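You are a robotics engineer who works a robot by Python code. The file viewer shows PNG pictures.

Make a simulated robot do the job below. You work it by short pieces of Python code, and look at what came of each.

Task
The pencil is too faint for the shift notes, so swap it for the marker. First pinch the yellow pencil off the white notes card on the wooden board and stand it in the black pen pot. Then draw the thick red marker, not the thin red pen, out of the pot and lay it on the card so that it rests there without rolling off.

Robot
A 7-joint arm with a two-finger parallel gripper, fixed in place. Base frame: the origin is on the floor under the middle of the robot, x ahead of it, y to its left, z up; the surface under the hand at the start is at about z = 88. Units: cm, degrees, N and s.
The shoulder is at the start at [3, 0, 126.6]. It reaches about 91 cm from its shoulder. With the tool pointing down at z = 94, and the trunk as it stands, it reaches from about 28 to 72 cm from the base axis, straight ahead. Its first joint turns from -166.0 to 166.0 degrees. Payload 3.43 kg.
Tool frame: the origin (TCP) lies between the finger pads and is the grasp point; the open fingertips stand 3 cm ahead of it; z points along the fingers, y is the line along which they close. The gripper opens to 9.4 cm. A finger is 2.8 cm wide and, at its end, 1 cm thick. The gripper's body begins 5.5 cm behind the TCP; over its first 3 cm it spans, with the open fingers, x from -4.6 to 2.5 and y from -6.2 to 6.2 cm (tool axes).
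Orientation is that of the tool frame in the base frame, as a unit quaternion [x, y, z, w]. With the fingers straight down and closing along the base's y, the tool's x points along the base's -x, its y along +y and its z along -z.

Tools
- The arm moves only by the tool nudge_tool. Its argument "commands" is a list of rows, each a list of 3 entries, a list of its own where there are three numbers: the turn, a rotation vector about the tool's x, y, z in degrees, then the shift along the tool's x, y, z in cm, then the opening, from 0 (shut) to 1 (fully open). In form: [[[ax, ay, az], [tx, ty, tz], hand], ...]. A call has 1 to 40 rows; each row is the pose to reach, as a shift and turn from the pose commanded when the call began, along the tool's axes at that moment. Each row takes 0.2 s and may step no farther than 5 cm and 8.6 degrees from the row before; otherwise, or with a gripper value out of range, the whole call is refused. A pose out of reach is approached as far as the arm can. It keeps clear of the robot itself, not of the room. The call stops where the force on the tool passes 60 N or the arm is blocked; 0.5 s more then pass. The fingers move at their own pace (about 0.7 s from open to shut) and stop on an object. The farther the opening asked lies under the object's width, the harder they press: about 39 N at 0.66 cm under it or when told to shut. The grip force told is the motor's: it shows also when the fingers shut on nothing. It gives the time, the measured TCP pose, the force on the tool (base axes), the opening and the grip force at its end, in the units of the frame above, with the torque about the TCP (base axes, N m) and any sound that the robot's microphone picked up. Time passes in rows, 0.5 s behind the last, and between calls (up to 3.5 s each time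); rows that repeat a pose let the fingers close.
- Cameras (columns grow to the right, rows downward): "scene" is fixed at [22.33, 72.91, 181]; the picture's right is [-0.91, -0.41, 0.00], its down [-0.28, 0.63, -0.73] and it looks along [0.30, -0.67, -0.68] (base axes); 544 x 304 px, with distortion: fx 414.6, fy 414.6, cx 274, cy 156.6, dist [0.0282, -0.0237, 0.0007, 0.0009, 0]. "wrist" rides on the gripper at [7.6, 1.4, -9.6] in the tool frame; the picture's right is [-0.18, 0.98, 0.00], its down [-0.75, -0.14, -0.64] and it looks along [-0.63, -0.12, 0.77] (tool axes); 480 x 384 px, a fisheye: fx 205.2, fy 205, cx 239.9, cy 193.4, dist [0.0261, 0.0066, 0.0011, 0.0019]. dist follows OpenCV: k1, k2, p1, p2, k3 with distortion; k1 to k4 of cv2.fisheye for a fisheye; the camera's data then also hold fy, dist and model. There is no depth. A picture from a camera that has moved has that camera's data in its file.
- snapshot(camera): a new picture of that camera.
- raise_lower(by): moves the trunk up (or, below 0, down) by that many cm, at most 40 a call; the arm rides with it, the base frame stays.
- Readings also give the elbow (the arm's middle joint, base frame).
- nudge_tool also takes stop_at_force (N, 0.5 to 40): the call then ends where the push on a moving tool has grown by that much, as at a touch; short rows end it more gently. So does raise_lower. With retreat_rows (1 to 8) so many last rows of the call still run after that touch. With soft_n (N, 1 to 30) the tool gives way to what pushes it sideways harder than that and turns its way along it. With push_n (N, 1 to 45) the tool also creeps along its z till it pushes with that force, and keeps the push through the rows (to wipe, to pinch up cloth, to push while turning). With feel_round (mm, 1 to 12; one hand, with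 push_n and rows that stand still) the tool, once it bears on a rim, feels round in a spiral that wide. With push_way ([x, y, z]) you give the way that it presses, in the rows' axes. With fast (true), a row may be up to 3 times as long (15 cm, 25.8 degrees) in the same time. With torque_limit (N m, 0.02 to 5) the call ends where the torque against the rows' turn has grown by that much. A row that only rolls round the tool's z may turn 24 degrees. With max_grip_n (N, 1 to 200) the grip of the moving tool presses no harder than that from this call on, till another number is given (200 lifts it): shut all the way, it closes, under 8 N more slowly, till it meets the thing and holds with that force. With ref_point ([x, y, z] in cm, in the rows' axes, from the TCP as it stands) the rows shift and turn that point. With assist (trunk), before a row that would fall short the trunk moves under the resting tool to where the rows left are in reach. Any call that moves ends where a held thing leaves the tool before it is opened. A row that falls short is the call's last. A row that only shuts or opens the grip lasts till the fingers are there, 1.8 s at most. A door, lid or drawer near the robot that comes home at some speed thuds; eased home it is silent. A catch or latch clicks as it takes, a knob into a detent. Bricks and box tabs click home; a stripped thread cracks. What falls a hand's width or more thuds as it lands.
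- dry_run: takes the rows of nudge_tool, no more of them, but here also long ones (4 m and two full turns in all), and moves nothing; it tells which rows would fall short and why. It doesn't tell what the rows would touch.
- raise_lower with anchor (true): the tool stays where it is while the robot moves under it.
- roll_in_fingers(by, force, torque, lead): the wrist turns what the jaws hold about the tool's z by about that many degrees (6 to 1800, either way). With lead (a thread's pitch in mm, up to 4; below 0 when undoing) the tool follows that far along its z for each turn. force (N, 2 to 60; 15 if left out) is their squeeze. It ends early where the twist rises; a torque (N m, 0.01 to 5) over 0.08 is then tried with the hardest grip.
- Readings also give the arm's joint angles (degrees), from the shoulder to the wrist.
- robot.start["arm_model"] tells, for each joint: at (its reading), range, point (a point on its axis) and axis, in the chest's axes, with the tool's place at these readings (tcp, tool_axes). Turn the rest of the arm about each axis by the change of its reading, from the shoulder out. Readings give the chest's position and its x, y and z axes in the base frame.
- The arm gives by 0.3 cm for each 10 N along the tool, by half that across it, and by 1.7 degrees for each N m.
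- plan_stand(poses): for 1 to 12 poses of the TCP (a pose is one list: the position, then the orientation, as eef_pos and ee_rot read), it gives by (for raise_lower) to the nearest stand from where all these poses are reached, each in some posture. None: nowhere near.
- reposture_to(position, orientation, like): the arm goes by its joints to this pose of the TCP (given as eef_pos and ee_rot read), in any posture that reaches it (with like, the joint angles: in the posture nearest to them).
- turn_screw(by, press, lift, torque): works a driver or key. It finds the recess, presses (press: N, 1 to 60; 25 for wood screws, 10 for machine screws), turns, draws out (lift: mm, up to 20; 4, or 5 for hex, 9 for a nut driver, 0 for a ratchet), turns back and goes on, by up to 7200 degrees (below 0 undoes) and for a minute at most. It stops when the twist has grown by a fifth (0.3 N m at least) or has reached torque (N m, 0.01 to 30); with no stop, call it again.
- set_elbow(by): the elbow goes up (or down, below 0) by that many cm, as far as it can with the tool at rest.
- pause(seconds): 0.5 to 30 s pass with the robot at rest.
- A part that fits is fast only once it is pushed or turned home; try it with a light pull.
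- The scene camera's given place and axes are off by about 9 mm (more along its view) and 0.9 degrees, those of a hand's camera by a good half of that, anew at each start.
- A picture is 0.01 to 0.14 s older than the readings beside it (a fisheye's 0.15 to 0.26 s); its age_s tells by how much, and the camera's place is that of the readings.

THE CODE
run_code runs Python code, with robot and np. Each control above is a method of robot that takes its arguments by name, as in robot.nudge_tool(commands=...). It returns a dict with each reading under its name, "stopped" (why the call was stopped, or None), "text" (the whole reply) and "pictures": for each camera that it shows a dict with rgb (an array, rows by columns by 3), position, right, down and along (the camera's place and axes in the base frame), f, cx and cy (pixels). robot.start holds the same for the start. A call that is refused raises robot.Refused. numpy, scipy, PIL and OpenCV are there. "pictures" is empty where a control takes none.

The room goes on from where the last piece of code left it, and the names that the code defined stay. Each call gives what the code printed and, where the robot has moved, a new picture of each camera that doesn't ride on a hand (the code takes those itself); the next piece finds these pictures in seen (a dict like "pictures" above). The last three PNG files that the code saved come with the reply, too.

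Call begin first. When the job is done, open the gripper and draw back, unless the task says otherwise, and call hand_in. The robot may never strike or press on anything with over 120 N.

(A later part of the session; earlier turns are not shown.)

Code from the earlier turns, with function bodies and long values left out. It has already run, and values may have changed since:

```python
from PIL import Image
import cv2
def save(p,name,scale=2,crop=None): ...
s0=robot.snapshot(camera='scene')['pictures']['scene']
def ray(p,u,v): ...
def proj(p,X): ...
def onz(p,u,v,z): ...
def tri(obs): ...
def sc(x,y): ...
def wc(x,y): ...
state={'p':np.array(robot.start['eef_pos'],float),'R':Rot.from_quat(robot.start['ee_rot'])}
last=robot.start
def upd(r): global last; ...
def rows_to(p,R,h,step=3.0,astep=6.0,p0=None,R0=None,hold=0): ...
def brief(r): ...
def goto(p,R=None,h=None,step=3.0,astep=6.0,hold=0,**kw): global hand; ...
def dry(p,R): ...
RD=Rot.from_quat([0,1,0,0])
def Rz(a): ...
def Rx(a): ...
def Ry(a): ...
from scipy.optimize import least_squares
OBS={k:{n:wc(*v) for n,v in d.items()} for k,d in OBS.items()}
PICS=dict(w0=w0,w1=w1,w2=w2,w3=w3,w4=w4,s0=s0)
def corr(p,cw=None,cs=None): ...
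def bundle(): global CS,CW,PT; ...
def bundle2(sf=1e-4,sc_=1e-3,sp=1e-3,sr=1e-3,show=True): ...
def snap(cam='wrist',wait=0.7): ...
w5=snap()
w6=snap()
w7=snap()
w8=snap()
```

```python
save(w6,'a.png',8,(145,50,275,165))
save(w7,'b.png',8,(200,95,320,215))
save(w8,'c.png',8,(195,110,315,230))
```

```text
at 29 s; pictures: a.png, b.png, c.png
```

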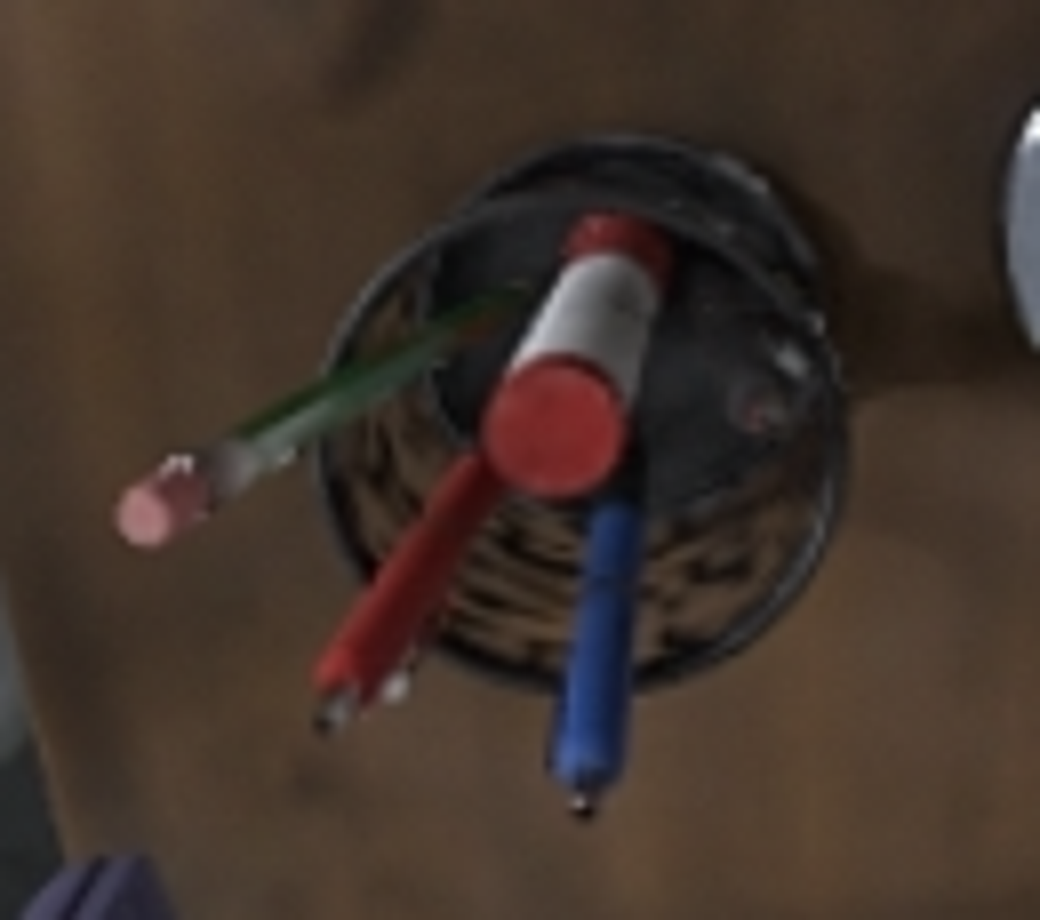

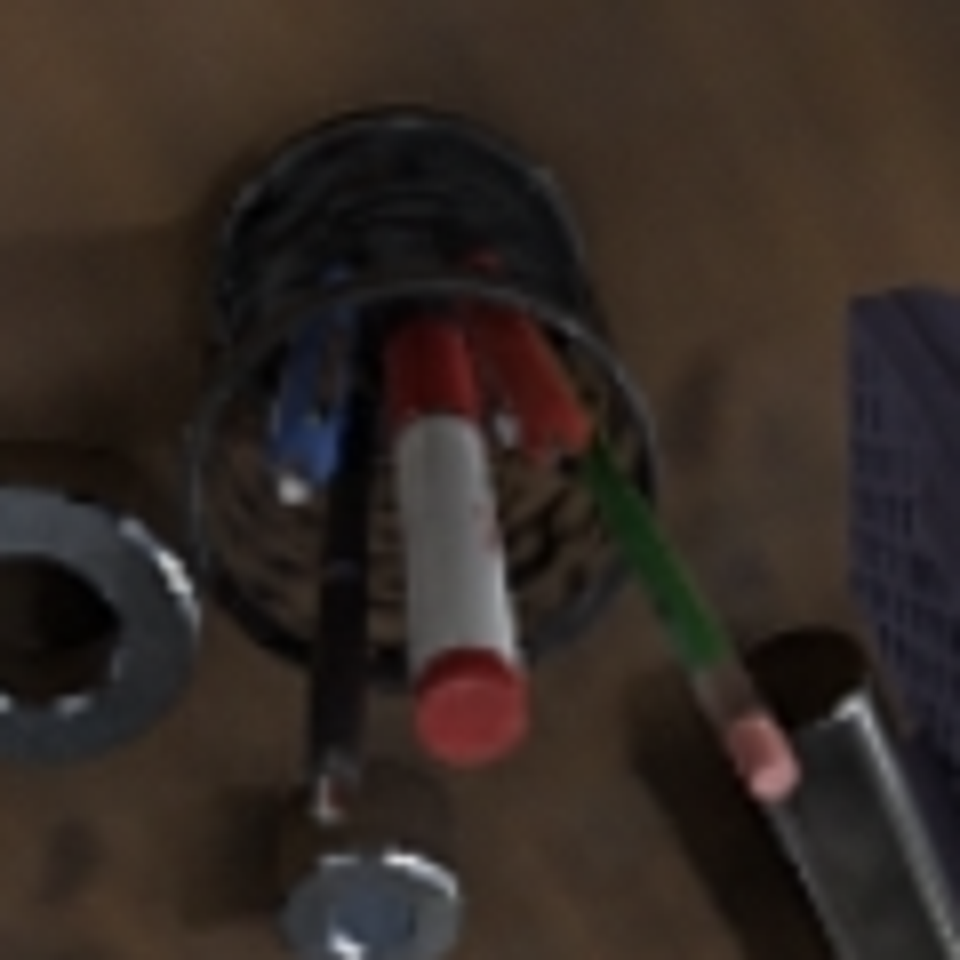

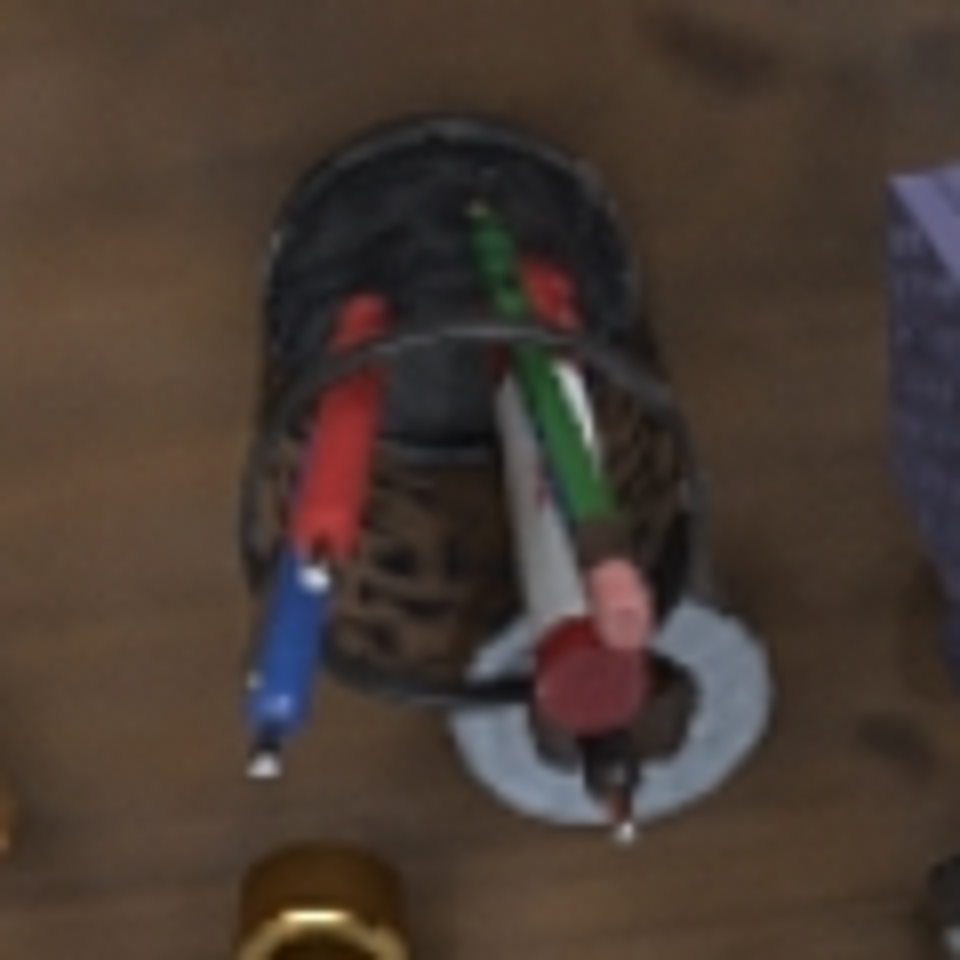

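```python
def cc(x0,y0,s): return lambda x,y:(x0+(x+.5)/s-.5,y0+(y+.5)/s-.5)
f5=cc(160,30,6);f6=cc(145,50,8);f7=cc(200,95,8);f8=cc(195,110,8)
PICS.update(w5=w5,w6=w6,w7=w7,w8=w8)
OBS['w5']={**{n:f5(*v) for n,v in dict(mk=(531,402),gr=(516,158),red=(254,258),blue=(215,482),ring=(608,680),gold=(363,953)).items()},
 **{n:wc(*v) for n,v in dict(tip=(146,319),er=(270,278),c1=(198,352),c2=(150,304),c3=(212,231),b1=(238,129),b2=(57,280),b4=(159,411),knot=(124,289)).items()}}
OBS['w6']={**{n:f6(*v) for n,v in dict(mk=(553,430),gr=(143,518),red=(325,722),blue=(583,808),blk=(755,412)).items()},
 **{n:wc(*v) for n,v in dict(ring=(592,158),gold=(671,269),tip=(504,487),c1=(550,461),c3=(453,407),b1=(378,364),b3=(596,336)).items()}}
OBS['w7']={**{n:f7(*v) for n,v in dict(mk=(470,717),gr=(772,778),blue=(292,488),red=(507,430),blk=(328,808)).items()},
 **{n:wc(*v) for n,v in dict(ring=(407,346),gold=(284,317),er=(307,111),c1=(166,41),c3=(342,25),c4=(286,111),b1=(474,31),b3=(273,219)).items()}}
OBS['w8']={**{n:f8(*v) for n,v in dict(mk=(590,683),gr=(622,622),blue=(264,766),red=(316,577),blk=(624,830)).items()},
 **{n:wc(*v) for n,v in dict(gold=(471,459),tip=(200,406),c3=(266,344),b1=(289,256),b2=(105,360),b3=(393,432),knot=(177,380),tc=(83,266)).items()}}
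OBS['s0'].update({n:sc(*v) for n,v in dict(mk=(376,622),gr=(453,603),red=(487,576),blk=(314,597),ring=(179,724),gold=(136,530)).items()})
x,P=bundle2(sp=0.06,sr=0.3,show=True)
```

```text
CW [ 0.37  0.35  0.63 -0.47  0.17 -0.22] CS [ 0.63 -0.66 -0.89  0.48  0.48  0.94] intr [0. 0. 0.] cost 196.58676325792314
[[ 0.    0.03  0.02 -0.25  0.07 -0.66]
 [ 0.01  0.01 -0.09  0.26 -0.05 -0.36]
 [-0.01 -0.03 -0.    0.07  0.41 -0.2 ]
 [-0.02 -0.04  0.06 -0.14 -0.54  0.86]
 [-0.01 -0.01  0.04  0.11  0.09  0.29]
 [-0.   -0.    0.    0.    0.   -0.  ]
 [-0.01  0.04 -0.01 -0.01  0.03  0.09]
 [ 0.04 -0.02  0.02 -0.12  0.16  0.18]
 [ 0.07  0.05 -0.02 -0.11  0.02 -0.13]
 [-0.06 -0.01  0.01 -0.07 -0.1  -0.19]]
b1 [54.01 -0.46 90.06]; b2 [ 58.53 -31.96  90.34]; b3 [75.55  2.61 90.43]; b4 [ 79.79 -28.74  90.77]; blk [ 64.44  18.67 102.97]; blue [ 61.98  13.28 103.08]; c1 [ 72.88 -15.39  90.9 ]; c2 [ 65.71 -17.95  90.95]; c3 [61.33 -6.04 90.9 ]; c4 [68.46 -3.39 91.04]; er [66.97 -2.09 91.56]; gold [81.32 10.22 90.83]; gr [ 57.77  18.76 105.95]; knot [ 63.23 -20.91  90.73]; mk [ 61.86  18.42 102.38]; red [ 58.78  14.55 102.51]; ring [72.98 19.28 90.82]; tc [ 47.11 -28.27  88.3 ]; tip [ 67.07 -19.33  91.51]; 
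w0 {'tip': [-0.8, -0.4], 'er': [-0.1, -0.3], 'c1': [0.2, -0.6], 'c2': [0.2, 0.0], 'c3': [-0.0, -0.2], 'b1': [0.7, 0.6], 'b2': [-0.1, 1.2], 'knot': [0.1, -0.7], 'tc': [-0.2, 0.6]}
w1 {'tip': [0.7, 0.4], 'c1': [-0.2, 0.4], 'c2': [0.2, 0.0], 'c3': [-0.2, 0.1], 'b1': [-0.2, -0.7], 'b2': [-0.0, -0.4], 'knot': [-0.1, 0.7], 'tc': [-0.3, -0.7]}
w2 {'tip': [0.3, 0.2], 'er': [-0.1, -0.3], 'c1': [-0.1, 0.0], 'c2': [-0.1, -0.1], 'c3': [-0.1, 0.4], 'c4': [-0.5, -0.1], 'b1': [0.4, -0.6], 'b3': [-0.1, -0.1], 'knot': [0.1, 0.7], 'tc': [0.4, -0.3]}
w3 {'tip': [0.3, -0.2], 'er': [-0.4, -0.0], 'c1': [0.1, -0.1], 'c2': [-0.2, -0.1], 'c3': [0.1, 0.5], 'c4': [-0.4, 0.5], 'b1': [-0.4, -0.5], 'b3': [0.1, 0.1], 'knot': [0.5, -0.1], 'b4': [0.0, -0.3]}
w4 {'tip': [-0.5, -0.3], 'er': [-0.4, 0.2], 'c1': [0.6, 0.1], 'c2': [-0.3, 0.1], 'c3': [0.8, 0.1], 'c4': [0.3, -0.3], 'b1': [-0.6, 0.4], 'b2': [-0.0, -0.4], 'b3': [-0.4, -0.3], 'b4': [0.4, 0.2], 'knot': [0.2, 0.1]}
s0 {'tip': [0.0, -0.5], 'er': [-0.2, 0.2], 'c1': [0.3, -0.1], 'c2': [-0.1, -0.1], 'c3': [-0.3, 0.0], 'c4': [-0.1, -0.1], 'b1': [-0.4, 0.9], 'b2': [0.4, 0.2], 'b3': [-0.2, 0.3], 'b4': [0.2, -0.4], 'knot': [0.1, -0.0], 'tc': [-0.0, 0.0], 'mk': [0.1, -0.2], 'gr': [0.1, -0.5], 'red': [-0.1, -0.3], 'blk': [0.5, 0.1], 'ring': [0.1, 0.2], 'gold': [-0.3, 0.4]}
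w5 {'mk': [0.1, -0.1], 'gr': [0.1, -0.3], 'red': [-0.7, 1.3], 'blue': [0.5, -0.3], 'ring': [0.0, 0.3], 'gold': [0.3, -0.1], 'tip': [-0.1, 0.3], 'er': [-0.8, -0.3], 'c1': [0.2, 0.3], 'c2': [0.2, -0.4], 'c3': [0.2, -0.3], 'b1': [-0.4, -0.7], 'b2': [0.2, -0.3], 'b4': [0.0, 0.2], 'knot': [0.1, 0.3]}
w6 {'mk': [-0.6, -0.3], 'gr': [-0.8, -0.2], 'red': [2.4, -0.3], 'blue': [-0.4, 0.4], 'blk': [0.2, 0.2], 'ring': [-0.3, -0.1], 'gold': [-0.4, -0.0], 'tip': [-0.3, -0.6], 'c1': [0.5, 0.3], 'c3': [-0.2, 0.7], 'b1': [-0.2, -0.4], 'b3': [0.2, 0.3]}
w7 {'mk': [-0.8, -0.6], 'gr': [-1.2, -0.6], 'blue': [-0.7, -0.1], 'red': [3.5, 0.9], 'blk': [-0.0, 0.3], 'ring': [-0.2, 0.0], 'gold': [-0.2, -0.1], 'er': [0.2, 0.8], 'c1': [0.1, -0.3], 'c3': [-0.5, -0.5], 'c4': [-0.1, 0.2], 'b1': [0.0, -0.1], 'b3': [-0.2, 0.2]}
w8 {'mk': [0.3, 0.5], 'gr': [0.3, 0.4], 'blue': [0.2, 0.0], 'red': [-1.1, -1.0], 'blk': [0.1, -0.3], 'gold': [-0.4, 0.6], 'tip': [-0.1, -0.1], 'c3': [0.5, -0.5], 'b1': [-0.5, 0.8], 'b2': [0.4, 0.4], 'b3': [0.1, -0.2], 'knot': [-0.1, -0.7], 'tc': [0.0, 0.3]}
at 29 s; pictures: none, as the robot has not moved
```

```python
del OBS['w7']['red']
x,P=bundle2(sp=0.06,sr=0.3,show=False); CW=x[:6];CS=x[6:12]
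def toolpt(p,t): return p['tcp']+p['R'].apply(t)
for t in [(1.4,4.7,3),(-1.4,4.7,3),(1.4,-4.7,3),(-1.4,-4.7,3)]:
    print(t,(proj(corr(w5),toolpt(w5,t))*2+.5).round(0),(proj(w5,toolpt(w5,t))*2+.5).round(0))
rim={'w5':[f5(*v) for v in [(232,360),(300,505),(450,547),(600,490),(648,350),(600,215),(430,150),(320,195)]],
'w6':[f6(*v) for v in [(325,450),(370,295),(560,197),(720,245),(838,420),(780,605),(650,680),(480,672)]],
'w7':[f7(*v) for v in [(197,480),(250,350),(420,290),(570,325),(655,470),(570,630),(260,635)]],
'w8':[f8(*v) for v in [(247,540),(300,390),(460,332),(640,385),(703,520),(450,695),(350,668)]]}
base={'w7':[f7(*v) for v in [(222,250),(280,155),(400,118),(520,160),(580,250)]],
'w8':[f8(*v) for v in [(270,260),(330,160),(450,125),(580,170),(635,280)]],
'w6':[f6(*v) for v in [(520,163),(620,140),(740,175),(810,270)]],
's0':[sc(*v) for v in [(338,800),(370,845),(430,860),(495,830),(517,780)]]}
def fitcirc(D,x0):
    def res(x):
        return [np.linalg.norm(onz(corr(PICS[k]),u,v,x[2])[:2]-x[:2])-x[3] for k,l in D.items() for u,v in l]
    s=least_squares(res,x0); print(s.x.round(2),np.abs(s.fun).max().round(2)); return s.x
RIM=fitcirc(rim,[61,17,98,4]); BASE=fitcirc(base,[61,17,89,4])
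print('marker bottom',onz(corr(s0),*sc(408,820),89.0), 'cap joint',tri([(corr(w7),*f7(440,440)),(corr(s0),*sc(401,760))]))
print('green tip',tri([(corr(w8),*f8(476,205)),(corr(w6),*f6(530,290)),(corr(s0),*sc(457,825))]))
def overlay(p,name,pts=[],lines=[],scale=6,crop=None):
    q=corr(p); im=Image.fromarray(p['rgb'])
    if crop is None: crop=(0,0,im.width,im.height)
    im=np.array(im.crop(crop).resize((int((crop[2]-crop[0])*scale),int((crop[3]-crop[1])*scale)),Image.BICUBIC))
    f=lambda X:((proj(q,X)+.5-np.array(crop[:2]))*scale-.5).round().astype(np.int32)
    for L in lines: cv2.polylines(im,[f(L)],False,(0,255,0),1)
    for X in pts: cv2.circle(im,tuple(int(a) for a in f(X)[0]),3,(0,255,255),-1)
    Image.fromarray(im).save(name)
def circ(c,r):
    a=np.linspace(0,2*np.pi,40); return np.c_[c[0]+r*np.cos(a),c[1]+r*np.sin(a),c[2]+0*a]
mk=P['mk']
L=[circ(RIM,RIM[3]),circ(BASE,BASE[3]),circ(mk,0.9),circ([mk[0],mk[1],88.7],0.95)]
overlay(w5,'a.png',lines=L,scale=8,crop=(180,40,290,140))
overlay(w6,'b.png',lines=L,scale=8,crop=(145,50,275,165))
overlay(s0,'c.png',lines=L,scale=12,crop=(190,190,250,260))
```

```text
CW [ 0.33  0.31  0.63 -0.48  0.16 -0.25] CS [ 0.69 -0.69 -0.91  0.48  0.47  0.86] intr [ 0. -0.  0.] cost 110.41189182920486
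[[ 0.    0.03  0.02 -0.26  0.08 -0.67]
 [ 0.01  0.01 -0.09  0.26 -0.06 -0.37]
 [-0.01 -0.01  0.01 -0.02  0.4  -0.19]
 [-0.01 -0.04  0.05 -0.1  -0.51  0.87]
 [-0.01 -0.01  0.04  0.14  0.09  0.29]
 [-0.    0.   -0.   -0.    0.   -0.  ]
 [ 0.02  0.01 -0.03 -0.01  0.01  0.05]
 [ 0.01  0.02 -0.01 -0.16  0.14  0.17]
 [ 0.02  0.01  0.   -0.07  0.09 -0.07]
 [-0.02 -0.    0.03 -0.05 -0.15 -0.21]]
b1 [53.98 -0.51 90.06]; b2 [ 58.49 -31.96  90.39]; b3 [75.51  2.56 90.42]; b4 [ 79.74 -28.75  90.8 ]; blk [ 64.41  18.63 102.92]; blue [ 61.94  13.24 103.03]; c1 [ 72.83 -15.42  90.92]; c2 [ 65.67 -17.99  90.97]; c3 [61.3  -6.08 90.91]; c4 [68.42 -3.43 91.04]; er [66.94 -2.14 91.56]; gold [81.31 10.16 90.75]; gr [ 57.72  18.74 105.92]; knot [ 63.19 -20.94  90.75]; mk [ 61.82  18.38 102.34]; red [ 58.56  14.72 102.94]; ring [72.95 19.24 90.72]; tc [ 47.09 -28.3   88.34]; tip [ 67.02 -19.35  91.54]; 
(1.4, 4.7, 3) [[609. 256.]] [[613. 274.]]
(-1.4, 4.7, 3) [[610. 327.]] [[614. 340.]]
(1.4, -4.7, 3) [[338. 302.]] [[353. 317.]]
(-1.4, -4.7, 3) [[364. 364.]] [[377. 376.]]
[61.61 16.86 98.06  3.97] 0.25
[61.61 16.84 89.26  4.02] 0.14
marker bottom [61.63205318 18.70831645 89.        ] cap joint (array([61.77, 18.45, 93.07]), [0.09, 0.09])
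green tip (array([59.75, 17.79, 88.57]), [0.09, 0.04, 0.09])
at 29 s; pictures: a.png, b.png, c.png
```

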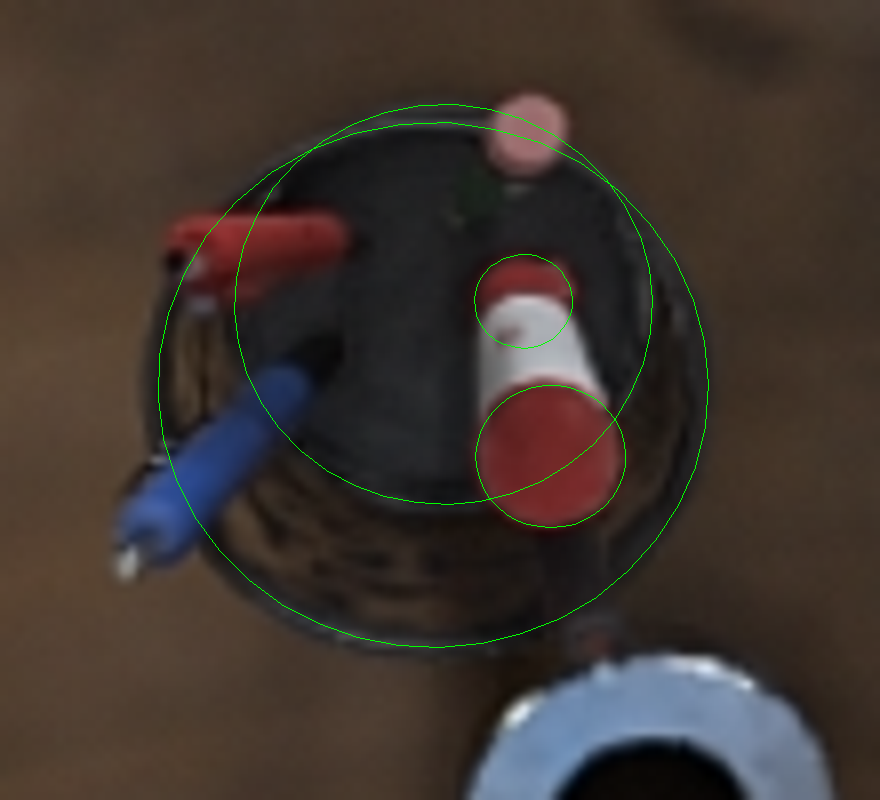

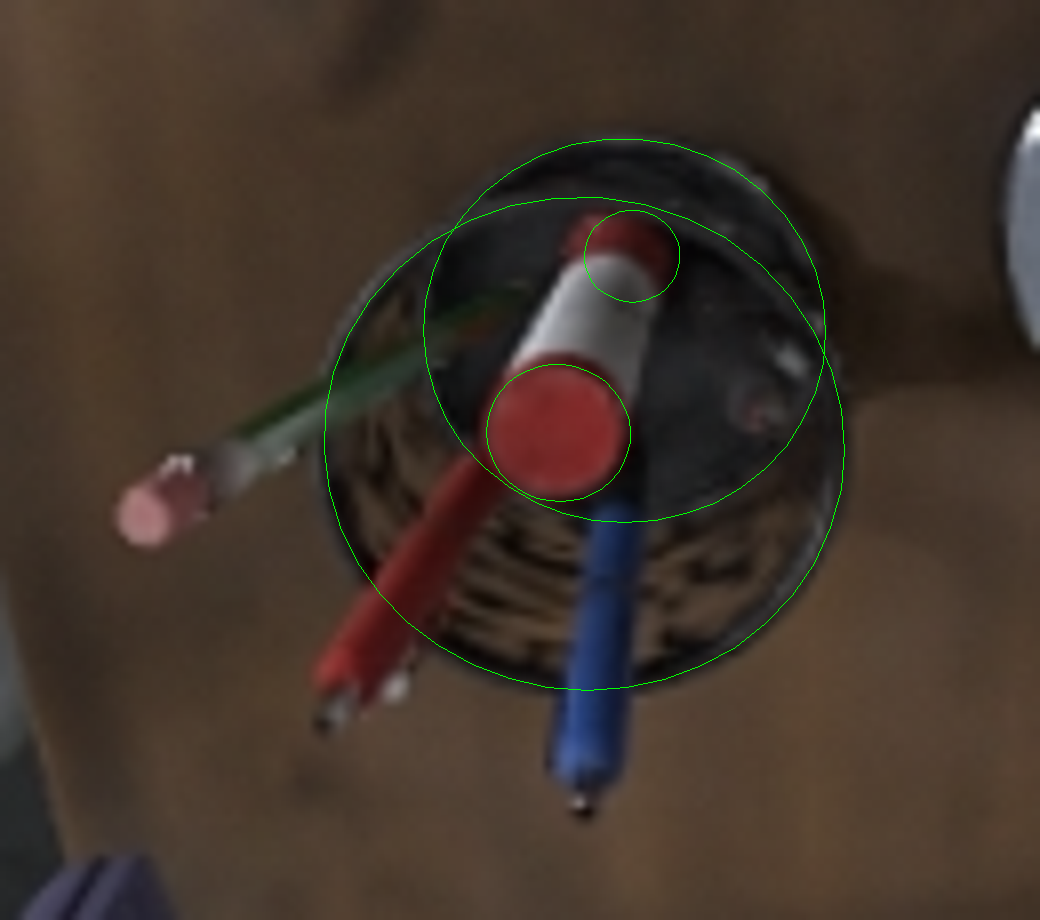

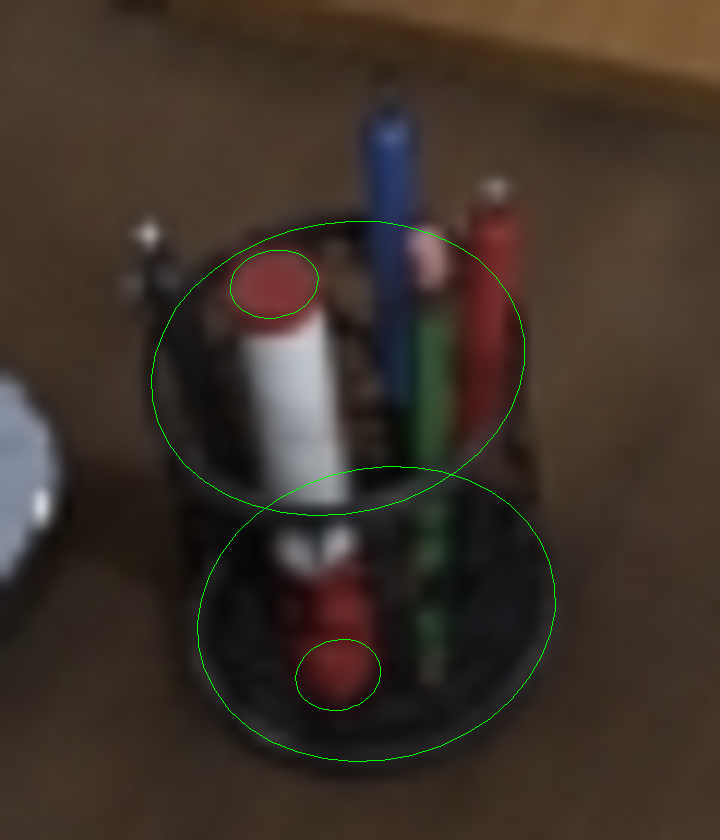

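```python
goto([56,-4,114],RD)
r=robot.raise_lower(by=-12,anchor=True); upd(r); brief(r); print(r['chest position'])
robot.nudge_tool(commands=[[[0,0,0],[0,0,0],0.0]],max_grip_n=15); hand=0.0
goto([58.5,-5,96],RD)
wcl=snap(); save(wcl,'a.png',2)
def touch(dmax=1.9,step=0.05,f=2.0,dirv=(0,0,-1)):
    n=min(40,int(round(dmax/step))); d=state['R'].inv().apply(np.array(dirv,float))
    rows=[[[0,0,0],(d*step*(i+1)).tolist(),hand] for i in range(n)]
    r=robot.nudge_tool(commands=rows,stop_at_force=f); upd(r); brief(r); return r
goto([58.5,-5,94.7],RD,step=0.5,stop_at_force=3)
r=touch(); print(r['text'])
```

```text
pos [56.12, -4.01, 114.03] q [-0.002, 1.0, 0.002, -0.001] F [-0.1, -0.3, 0.3] gap 9.39 grip 0.0 stop None J [-0.9, 37.5, -7.5, 92.5, 6.3, 50.6, -9.3]
pos [56.19, -4.04, 114.05] q [-0.002, 1.0, 0.002, 0.0] F [0.2, -0.4, 0.4] gap 9.39 grip 0.0 stop None J [-2.9, 29.4, -10.5, 84.5, 5.8, 66.6, -8.7]
[0.03, 0.16, 114.69]
pos [58.67, -5.21, 95.85] q [0.003, 1.0, -0.004, -0.002] F [-0.5, -1.2, -0.6] gap 0.0 grip 22.4 stop None J [-0.4, 46.9, -8.4, 87.0, 7.8, 46.9, -10.4]
pos [58.2, -4.84, 94.75] q [-0.001, 1.0, 0.002, -0.001] F [0.6, 0.0, 0.1] gap 0.0 grip 22.6 stop None J [0.0, 47.3, -7.7, 88.3, 8.3, 45.0, -11.2]
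pos [58.27, -4.74, 93.26] q [-0.001, 1.0, 0.002, -0.001] F [-1.6, -0.8, 1.7] gap 0.0 grip 22.8 stop stopped in row 36: the force on the tool changed by as much as was asked; the commanded pose now lies on the row's line, as far along as the tool got J [0.0, 49.1, -7.4, 88.2, 8.4, 43.4, -11.1]
t: 50.3
eef_pos: [58.27, -4.74, 93.26]
ee_rot: [-0.001, 1.0, 0.002, -0.001]
force: [-1.6, -0.8, 1.7]
ft_torque: [-0.02, 0.01, -0.01]
finger_gap: 0.0
grip_force: 22.8
joint angles: [0.0, 49.1, -7.4, 88.2, 8.4, 43.4, -11.1]
elbow: [33.1, -0.38, 135.92]
joints allow a turn about the tool's z of: [220.0, -210.0]
trunk travel left (down, up): [-15.6, 43.4]
chest position: [0.02, 0.16, 114.7]
chest axes: [[1.0, 0.0, -0.0002], [0.0, 1.0, 0.0], [0.0002, 0.0, 1.0]]
stopped in row 36: the force on the tool changed by as much as was asked; the commanded pose now lies on the row's line, as far along as the tool got
at 50 s; pictures: scene, a.png
```

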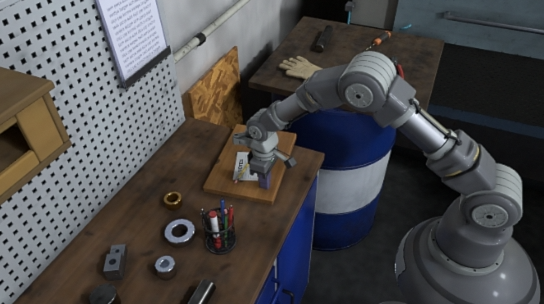

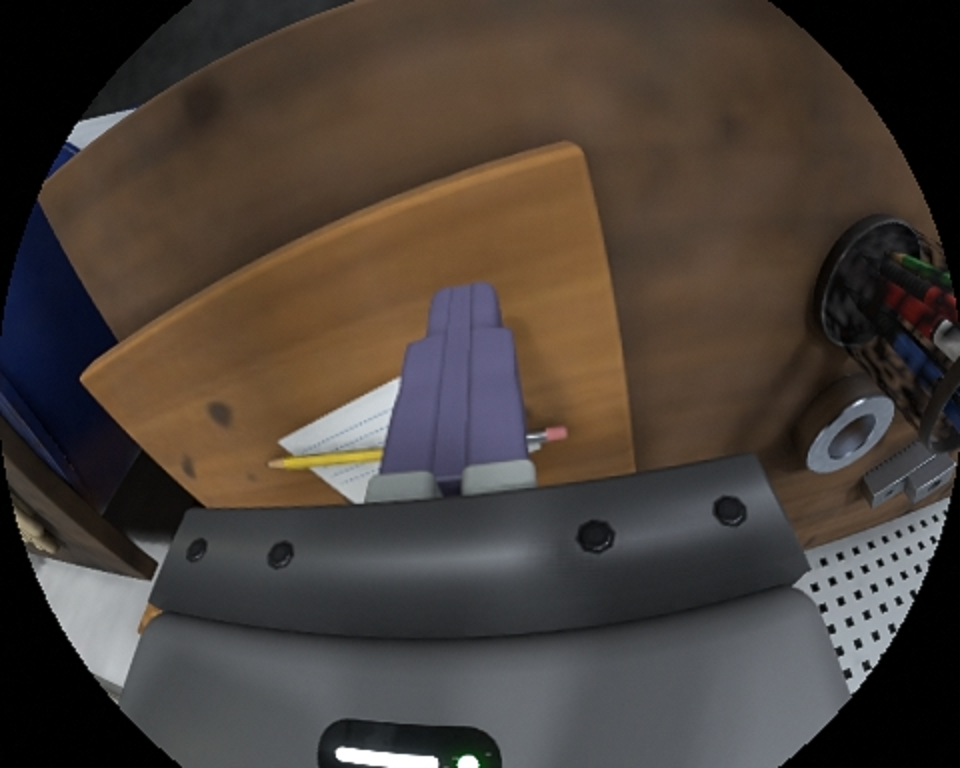

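```python
def wait(s=0.6):
    r=robot.pause(seconds=s); upd(r); return r
probes=[]
r=wait(); brief(r); probes.append((r['eef_pos'],r['force'],r['ee_rot']))
for xy in [(73.5,-2.5),(76,-20),(60.5,-24)]:
    goto([*state['p'][:2],98],RD)
    goto([*xy,98],RD); wait()
    goto([*xy,95.3],RD,step=1,stop_at_force=3); wait()
    r=touch(dmax=2.0)
    if not r['stopped']: r=touch(dmax=1.0)
    r=wait(); brief(r); probes.append((r['eef_pos'],r['force'],r['ee_rot']))
goto([*state['p'][:2],99],RD)
A=np.array([p[0] for p in probes]); c=np.linalg.lstsq(np.c_[A[:,0]-67,A[:,1]+11,np.ones(4)],A[:,2],rcond=None)
print(A,c)
```

```text
pos [58.24, -4.75, 93.26] q [-0.001, 1.0, 0.002, -0.001] F [1.4, 0.2, 2.1] gap 0.0 grip 22.4 stop None J [0.1, 49.0, -7.4, 88.4, 8.5, 43.2, -11.2]
pos [58.3, -4.75, 98.01] q [-0.001, 1.0, -0.003, 0.002] F [-0.4, -0.1, -0.1] gap 0.0 grip 23.1 stop None J [-0.6, 44.2, -8.2, 88.2, 7.4, 48.0, -10.3]
pos [73.34, -2.68, 98.02] q [0.0, 1.0, 0.004, 0.001] F [1.0, 0.5, -0.5] gap 0.0 grip 23.4 stop None J [1.3, 79.5, -8.0, 13.6, 8.3, 86.9, -3.3]
pos [73.3, -2.52, 97.16] q [0.0, 1.0, 0.004, 0.001] F [-0.2, 0.2, -0.1] gap 0.0 grip 22.9 stop None J [1.2, 79.2, -8.0, 14.7, 8.3, 86.1, -3.3]
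  >> out of reach, approached as far as the arm can: row 2 (row 2: the arm is stretched; short by 0.9 cm and 0.0 degrees)
pos [73.3, -2.65, 94.89] q [0.0, 1.0, 0.004, 0.0] F [-0.1, -0.3, -0.6] gap 0.0 grip 22.8 stop None J [0.5, 79.7, -12.4, 16.7, 12.7, 83.9, -4.2]
pos [73.26, -2.52, 93.78] q [0.0, 1.0, 0.004, 0.0] F [-0.3, 0.0, 0.0] gap 0.0 grip 22.4 stop None J [0.6, 81.2, -12.8, 15.1, 13.1, 84.1, -4.0]
pos [73.48, -2.6, 93.87] q [0.0, 1.0, 0.004, 0.0] F [-0.3, 0.1, 0.2] gap 0.0 grip 23.1 stop None J [0.5, 80.6, -12.8, 16.3, 13.1, 83.5, -4.2]
pos [73.02, -2.62, 98.03] q [-0.001, 1.0, -0.002, 0.001] F [-0.7, 0.0, 0.1] gap 0.0 grip 22.9 stop None J [0.4, 78.7, -16.0, 12.3, 15.6, 89.3, -3.8]
pos [72.96, -2.56, 98.07] q [-0.001, 1.0, -0.001, -0.002] F [0.1, -0.4, 1.2] gap 0.0 grip 22.6 stop None J [-0.1, 78.3, -18.3, 13.6, 17.7, 88.9, -4.2]
  >> out of reach, approached as far as the arm can: row 1 (row 1: the arm is stretched; short by 3.0 cm and 0.0 degrees)
pos [72.99, -2.85, 97.94] q [-0.001, 1.0, -0.001, -0.001] F [0.5, 0.3, 1.1] gap 0.0 grip 23.0 stop None J [0.4, 78.9, -18.2, 12.6, 17.7, 89.2, -4.4]
  >> out of reach, approached as far as the arm can: row 1 (row 1: the arm is stretched; short by 0.7 cm and 0.0 degrees)
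pos [72.99, -3.2, 95.89] q [-0.001, 1.0, -0.001, -0.003] F [-0.1, 0.6, 1.0] gap 0.0 grip 23.2 stop None J [-0.9, 76.9, -19.4, 20.7, 18.9, 83.7, -6.0]
pos [72.86, -2.96, 95.1] q [-0.001, 1.0, -0.001, -0.002] F [1.1, 0.9, -0.3] gap 0.0 grip 23.3 stop None J [-1.3, 76.4, -19.3, 23.3, 18.8, 81.7, -6.3]
pos [72.85, -2.94, 95.08] q [-0.001, 1.0, -0.001, -0.002] F [0.3, 0.2, 0.5] gap 0.0 grip 22.7 stop None J [-1.3, 76.4, -19.4, 23.3, 18.8, 81.7, -6.3]
pos [73.07, -3.12, 97.94] q [0.0, 1.0, -0.001, 0.002] F [0.1, -0.5, 0.2] gap 0.0 grip 22.1 stop None J [-0.8, 75.1, -19.2, 21.1, 18.6, 84.7, -6.1]
pos [60.22, -23.76, 97.96] q [0.0, 1.0, 0.0, 0.003] F [-0.2, -0.3, 1.1] gap 0.0 grip 22.9 stop None J [14.0, 52.0, -16.0, 68.4, 14.6, 61.2, -31.2]
pos [60.55, -24.13, 95.25] q [0.0, 1.0, -0.001, -0.003] F [0.5, -0.5, -0.7] gap 0.0 grip 22.9 stop None J [14.3, 55.3, -15.7, 66.9, 14.6, 60.0, -31.0]
pos [60.6, -23.99, 93.17] q [0.0, 1.0, -0.002, -0.003] F [-0.3, 0.6, 0.0] gap 0.0 grip 22.7 stop None J [14.5, 57.0, -15.3, 67.0, 14.8, 58.0, -31.0]
pos [60.46, -24.03, 93.15] q [0.0, 1.0, -0.001, -0.003] F [-0.6, 0.1, 0.9] gap 0.0 grip 22.9 stop stopped in row 7: the force on the tool changed by as much as was asked; the commanded pose now lies on the row's line, as far along as the tool got J [14.5, 56.9, -15.2, 67.3, 14.8, 57.8, -31.1]
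pos [60.46, -24.03, 93.15] q [0.0, 1.0, -0.001, -0.003] F [-1.2, 0.8, 1.6] gap 0.0 grip 22.7 stop None J [14.5, 56.9, -15.2, 67.3, 14.8, 57.9, -31.1]
pos [60.63, -23.97, 99.09] q [0.001, 1.0, 0.001, 0.001] F [-0.4, -0.4, 0.2] gap 0.0 grip 22.7 stop None J [14.4, 52.1, -15.6, 66.0, 13.8, 63.4, -30.4]
[[ 58.24  -4.75  93.26]
 [ 73.48  -2.6   93.87]
 [ 72.85  -2.94  95.08]
 [ 60.46 -24.03  93.15]] (array([7.71438642e-02, 1.51767601e-02, 9.38605516e+01]), array([0.7993886]), np.int32(3), array([20.53498129, 10.90863104,  1.8453759 ]))
at 103 s; pictures: scene
```

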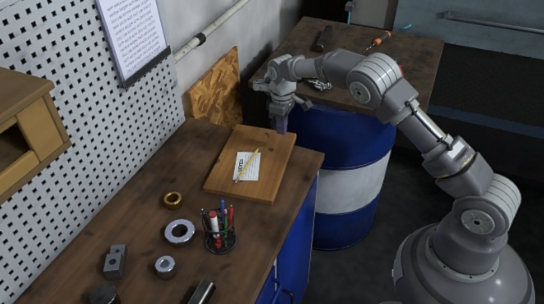

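```python
RT=Ry(-20)*RD
print(RT.apply([0,0,1]))
def tipgoal(tip,R,off=(0,0,3.0)): return np.array(tip,float)-R.apply(off)
E=(1.4,0,3.0)
probes2=[]
def probe(xy,R,z0=91.9):
    goto(tipgoal([*xy,95],R,E),R); wait()
    r=goto(tipgoal([*xy,z0],R,E),R,step=0.7,stop_at_force=3); wait()
    r=touch(dmax=2.0)
    if not r['stopped']: r=touch(dmax=0.6)
    r=wait(); e=state['p']+state['R'].apply(E); print('EDGE',e.round(2),r['force']); probes2.append(e)
    goto(tipgoal([*xy,95],R,E),R)
probe((58.3,-4.75),RT,91.3)
probe((73,-2.5),RT,92.3)
w9=snap(); save(w9,'a.png',2)
probe((76,-20),RT,92.3)
w10=snap(); save(w10,'b.png',2)
```

```text
[ 0.34202014  0.         -0.93969262]
pos [58.74, -4.63, 98.45] q [0.001, 0.985, 0.001, 0.172] F [-0.5, -0.3, 0.0] gap 0.0 grip 22.8 stop None J [-2.4, 34.1, -10.4, 103.5, 19.2, 24.1, -21.4]
pos [58.43, -4.91, 94.41] q [-0.001, 0.985, -0.002, 0.174] F [0.5, 0.2, 0.1] gap 0.0 grip 22.9 stop None J [-0.1, 38.1, -7.7, 104.9, 20.4, 18.3, -23.4]
pos [58.49, -4.92, 93.58] q [-0.001, 0.985, -0.002, 0.174] F [0.1, 0.3, 1.7] gap 0.0 grip 22.5 stop stopped in row 21: the force on the tool changed by as much as was asked; the commanded pose now lies on the row's line, as far along as the tool got J [0.5, 39.2, -7.0, 104.9, 20.6, 17.2, -23.8]
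EDGE [58.2  -4.93 90.28] [-0.3, 0.3, 1.0]
pos [58.61, -4.7, 98.12] q [-0.001, 0.985, -0.002, 0.174] F [0.2, -0.3, 0.1] gap 0.0 grip 22.5 stop None J [-2.3, 34.2, -10.2, 103.9, 18.6, 23.3, -21.1]
pos [73.27, -2.63, 98.5] q [0.001, 0.985, 0.002, 0.174] F [-0.6, -0.4, -0.3] gap 0.0 grip 23.1 stop None J [-3.9, 54.6, -12.8, 63.7, 16.6, 43.1, -11.9]
pos [73.1, -2.37, 95.52] q [0.001, 0.985, 0.002, 0.175] F [-0.2, 0.5, 0.8] gap 0.0 grip 23.0 stop None J [-3.9, 56.8, -12.1, 64.6, 16.9, 39.8, -12.1]
pos [73.26, -2.61, 93.55] q [0.001, 0.985, 0.002, 0.174] F [-0.5, 1.0, -0.3] gap 0.0 grip 22.2 stop None J [-3.6, 58.7, -11.6, 64.4, 17.0, 38.2, -12.4]
pos [73.28, -2.61, 93.52] q [0.001, 0.985, 0.002, 0.174] F [-0.1, -0.2, 1.6] gap 0.0 grip 23.0 stop stopped in row 6: the force on the tool changed by as much as was asked; the commanded pose now lies on the row's line, as far along as the tool got J [-3.5, 58.8, -11.6, 64.2, 17.0, 38.2, -12.4]
EDGE [72.99 -2.6  90.22] [-0.5, 0.4, 1.5]
pos [73.16, -2.24, 98.08] q [0.0, 0.985, -0.003, 0.172] F [0.2, 0.2, -0.1] gap 0.0 grip 22.9 stop None J [-4.7, 55.1, -13.0, 63.5, 15.6, 42.9, -10.7]
pos [76.38, -20.3, 98.41] q [0.0, 0.984, 0.001, 0.178] F [0.1, -0.2, -0.3] gap 0.0 grip 22.6 stop None J [14.7, 70.4, -9.0, 31.2, 16.5, 59.7, -22.3]
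pos [76.39, -19.9, 95.71] q [-0.001, 0.985, -0.001, 0.173] F [-0.3, 0.7, -0.3] gap 0.0 grip 23.1 stop None J [14.3, 71.8, -8.9, 32.7, 16.3, 57.2, -22.4]
pos [76.33, -19.97, 93.7] q [0.0, 0.985, 0.0, 0.173] F [0.1, -0.4, -0.6] gap 0.0 grip 22.8 stop None J [14.4, 73.2, -8.7, 33.0, 16.4, 55.4, -22.7]
pos [76.27, -19.93, 93.52] q [0.0, 0.985, 0.0, 0.173] F [0.2, 0.3, -0.2] gap 0.0 grip 23.1 stop stopped in row 6: the force on the tool changed by as much as was asked; the commanded pose now lies on the row's line, as far along as the tool got J [14.3, 73.2, -8.6, 33.5, 16.4, 54.9, -22.8]
EDGE [ 75.98 -19.93  90.22] [-0.1, -0.4, -0.9]
pos [76.58, -19.97, 98.3] q [-0.001, 0.985, 0.0, 0.174] F [0.1, -0.3, 0.4] gap 0.0 grip 23.0 stop None J [14.5, 71.7, -9.0, 28.4, 15.7, 61.4, -21.2]
at 149 s; pictures: scene, a.png, b.png
```

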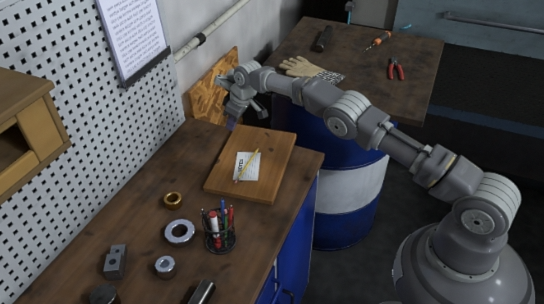

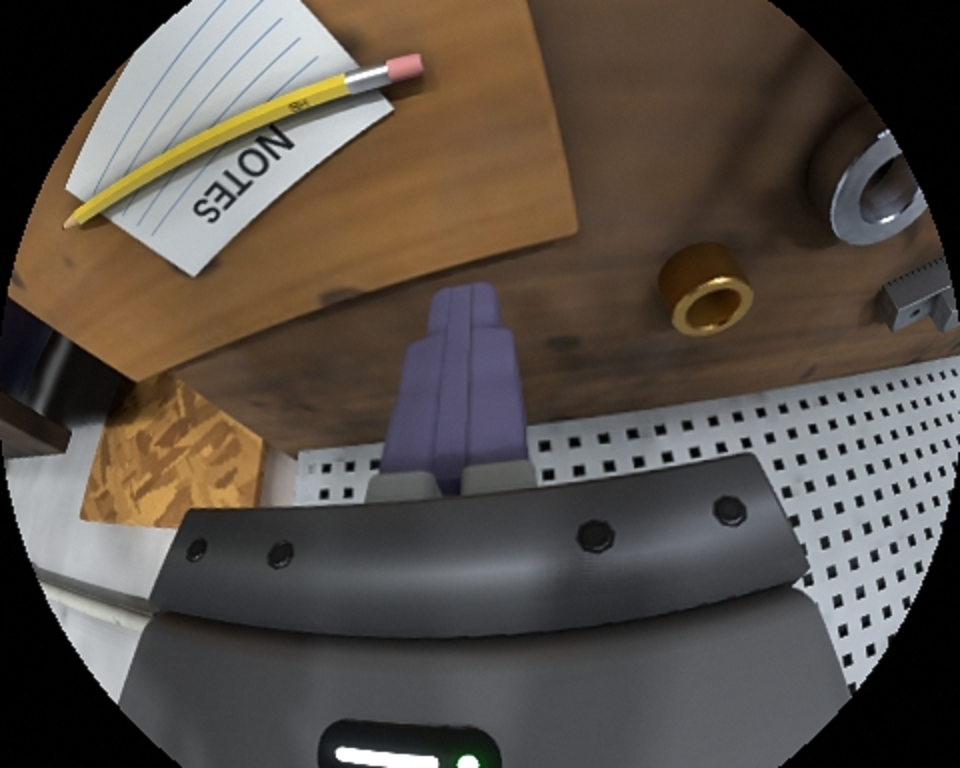

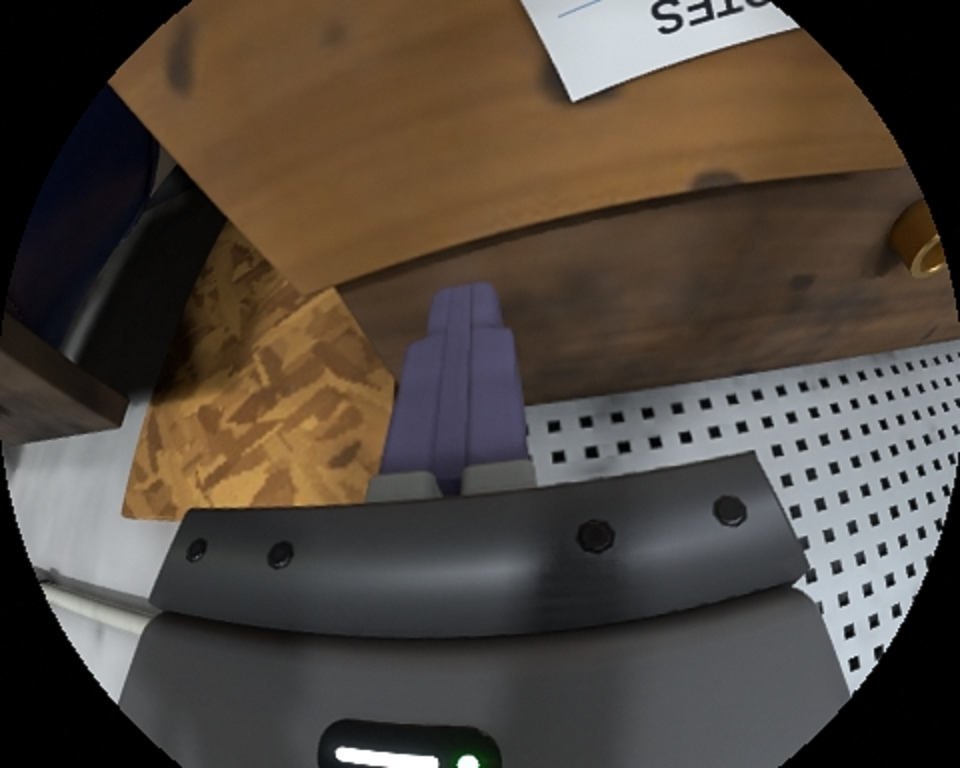

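```python
PICS.update(w9=w9,w10=w10,wcl=wcl)
OBS['w9']={n:wc(*v) for n,v in dict(tip=(62,229),er=(422,64),c1=(193,277),c2=(66,187),c4=(394,110),b3=(578,232),b4=(135,382),gold=(712,305)).items()}
OBS['w10']={n:wc(*v) for n,v in dict(c1=(573,101),b4=(303,295)).items()}
OBS['wcl']={n:wc(*v) for n,v in dict(tip=(266,465),er=(567,433),c2=(279,442),knot=(220,413),b2=(82,378),b1=(580,146)).items()}
ZK={'c1':90.27,'c2':90.27,'c3':90.27,'c4':90.27,'knot':90.22}
def bundle3(sp=0.06,sr=0.25,show=True):
    names=sorted({n for d in OBS.values() for n in d})
    X0=np.array([tri([(corr(PICS[k]),*d[n]) for k,d in OBS.items() if n in d])[0] for n in names])
    ks=list(OBS); nk=len(ks)
    def cam(x,k):
        i=ks.index(k)
        q=corr(PICS[k],x[:6],x[6:12])
        if q['model']=='fisheye': q=corr(q,x[12+6*i:18+6*i],None)
        return q
    wt=np.array([[3 if k in('w1','w2','w3','w4') else 1] for k in ks])
    def res(x):
        cw,cs=x[:6],x[6:12];X=x[12+6*nk:].reshape(-1,3);out=[]
        for k,d in OBS.items():
            q=cam(x,k)
            ns=list(d); out.append(((proj(q,X[[names.index(n) for n in ns]])-np.array([d[n] for n in ns]))/np.array([[1.0 if n[0]=='b' or n=='tc' else 0.4] for n in ns])).ravel())
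        pv=x[12:12+6*nk].reshape(-1,6)/wt
        out+= [cw[:3]/0.5,cw[3:]/0.5,cs[:3]/0.9,cs[3:]/0.7,(pv[:,:3]/sp).ravel(),(pv[:,3:]/sr).ravel(),[(X[names.index(n),2]-z)/0.05 for n,z in ZK.items()]]
        return np.concatenate(out)
    s=least_squares(res,np.r_[np.zeros(12+6*nk),X0.ravel()],x_scale='jac')
    x=s.x; P=dict(zip(names,x[12+6*nk:].reshape(-1,3)))
    print('CW',x[:6].round(2),'CS',x[6:12].round(2),'cost',s.cost)
    print(x[12:12+6*nk].reshape(-1,6).round(2))
    for n in names: print(n,P[n].round(2),end='; ')
    print()
    return x,P
x,P=bundle3(); CW=x[:6];CS=x[6:12]
for t in [(1.4,4.7,3),(-1.4,4.7,3),(1.4,-4.7,3),(-1.4,-4.7,3),(1.4,0,3)]:
    print(t,(proj(corr(w5),toolpt(w5,t))*2+.5).round(0))
RIM=fitcirc(rim,[61,17,98,4]); BASE=fitcirc(base,[61,17,89,4])
```

```text
CW [ 0.34 -0.08  1.17 -0.52  0.11 -0.13] CS [ 0.36 -0.78 -0.36  0.24  0.63  0.73] cost 72.02810629372249
[[ 0.    0.01  0.01 -0.06  0.1  -0.28]
 [ 0.04 -0.01 -0.11  0.35 -0.03 -0.31]
 [ 0.02 -0.04 -0.04  0.11  0.24 -0.2 ]
 [ 0.05 -0.09  0.09 -0.08 -0.65  1.24]
 [ 0.07  0.03  0.05  0.22  0.03  0.41]
 [ 0.    0.    0.    0.   -0.    0.  ]
 [ 0.01 -0.01 -0.02  0.03  0.01  0.05]
 [ 0.01  0.    0.01 -0.12  0.11  0.03]
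 [ 0.01  0.02 -0.   -0.04  0.13 -0.07]
 [ 0.01  0.01 -0.01 -0.11 -0.14  0.08]
 [-0.01 -0.06 -0.03  0.27 -0.08 -0.  ]
 [-0.02 -0.    0.    0.02 -0.08 -0.  ]
 [-0.03  0.05  0.06 -0.18  0.03  0.04]]
b1 [54.   -0.42 89.48]; b2 [ 58.43 -31.84  89.74]; b3 [75.51  2.53 89.77]; b4 [ 79.63 -28.81  90.06]; blk [ 64.39  18.62 102.39]; blue [ 61.93  13.25 102.46]; c1 [ 72.74 -15.4   90.28]; c2 [ 65.61 -17.93  90.29]; c3 [61.28 -6.03 90.28]; c4 [68.45 -3.43 90.3 ]; er [66.97 -2.09 90.86]; gold [81.05 10.24 90.4 ]; gr [ 57.75  18.73 105.37]; knot [ 63.07 -20.82  90.18]; mk [ 61.81  18.38 101.81]; red [ 58.57  14.75 102.42]; ring [72.88 19.21 90.18]; tc [ 46.98 -28.18  87.64]; tip [ 66.91 -19.3   90.93]; 
(1.4, 4.7, 3) [[615. 263.]]
(-1.4, 4.7, 3) [[615. 336.]]
(1.4, -4.7, 3) [[332. 310.]]
(-1.4, -4.7, 3) [[360. 374.]]
(1.4, 0, 3) [[468. 284.]]
[61.63 16.85 97.5   3.95] 0.25
[61.62 16.82 88.69  3.99] 0.14
at 149 s; pictures: none, as the robot has not moved
```

```python
RP=Rx(-20)*Rz(-90)*RD
print(RP.as_matrix().T.round(2))
RI=Rx(90)*RP
goto([68,-12,103],RT)
pp=tipgoal([66.95,-5.0,90.36],RP,E); pi_=tipgoal([65.4,15.3,103],RI,E)
print(pp,pi_)
print(robot.plan_stand(poses=[[*pp,*RP.as_quat()],[*(pp+[0,0,15]),*RP.as_quat()],[*pi_,*RI.as_quat()],[*(pi_+[0,0,15]),*RI.as_quat()]])['text'])
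R0_=state['R'];p0_=state['p']
rows=rows_to(pp+[0,0,8],RP,0.25,15,20)+rows_to(pp,RP,0.25,15,20,p0=pp+[0,0,8],R0=RP)+rows_to([62,-6,112],RP,0.25,15,20,p0=pp,R0=RP)+rows_to([62,0,118],RI,0.25,15,20,p0=np.array([62,-6,112]),R0=RP)+rows_to(pi_+[0,0,15],RI,0.25,15,20,p0=np.array([62,0,118]),R0=RI)+rows_to(pi_,RI,0.25,15,20,p0=pi_+[0,0,15],R0=RI)
print(len(rows)); print(robot.dry_run(commands=rows))
```

```text
[[-0.    0.94 -0.34]
 [ 1.    0.   -0.  ]
 [-0.   -0.34 -0.94]]
pos [67.86, -11.94, 103.17] q [0.002, 0.985, 0.001, 0.17] F [-0.4, 0.0, 0.2] gap 0.0 grip 22.7 stop None J [6.1, 44.0, -9.1, 75.3, 15.0, 42.7, -20.6]
[66.95       -5.28950924 93.65790606] [ 65.4         12.00209394 102.71049076]
by: 10.0
15
{'stopped': None, 'text': 'every row is in reach', 'every row is in reach': '', 'pictures': {}}
at 151 s; pictures: scene
```

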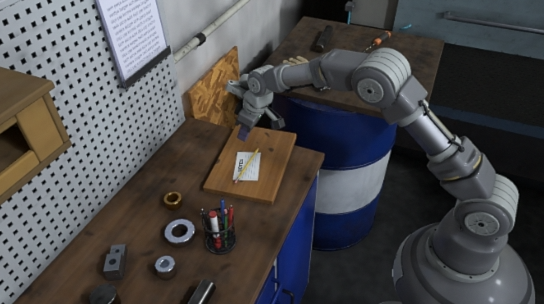

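```python
goto([67,-9,103],RP,h=0.27); wait()
goto(pp+[0,0,3],RP,step=1.5); 
w11=snap(); brief(last)
pen=np.array([[66.91,-19.3,90.66],[66.97,-2.09,90.66]])
def seg(a,b,n=20): return np.linspace(a,b,n)
overlay(w11,'a.png',lines=[seg(*pen)],pts=[toolpt(w11,(1.4,0,3)),[66.95,-5,90.66]],scale=2.5)
s1=snap('scene',0); save(s1,'b.png',5,(170,80,350,270))
```

```text
pos [67.05, -8.99, 102.91] q [0.697, 0.696, -0.122, 0.123] F [0.3, 0.4, -0.9] gap 2.51 grip 0.1 stop None J [-17.3, 59.3, -43.7, 57.9, 17.8, 69.2, 76.4]
pos [66.82, -5.31, 96.59] q [0.697, 0.696, -0.122, 0.124] F [0.0, 0.1, -0.5] gap 2.51 grip 0.1 stop None J [-21.5, 63.6, -43.7, 61.8, 20.4, 63.5, 79.5]
pos [66.82, -5.32, 96.59] q [0.697, 0.696, -0.122, 0.124] F [-0.4, 0.6, 0.2] gap 2.51 grip 0.1 stop None J [-21.5, 63.6, -43.7, 61.8, 20.4, 63.5, 79.4]
at 157 s; pictures: scene, a.png, b.png
```

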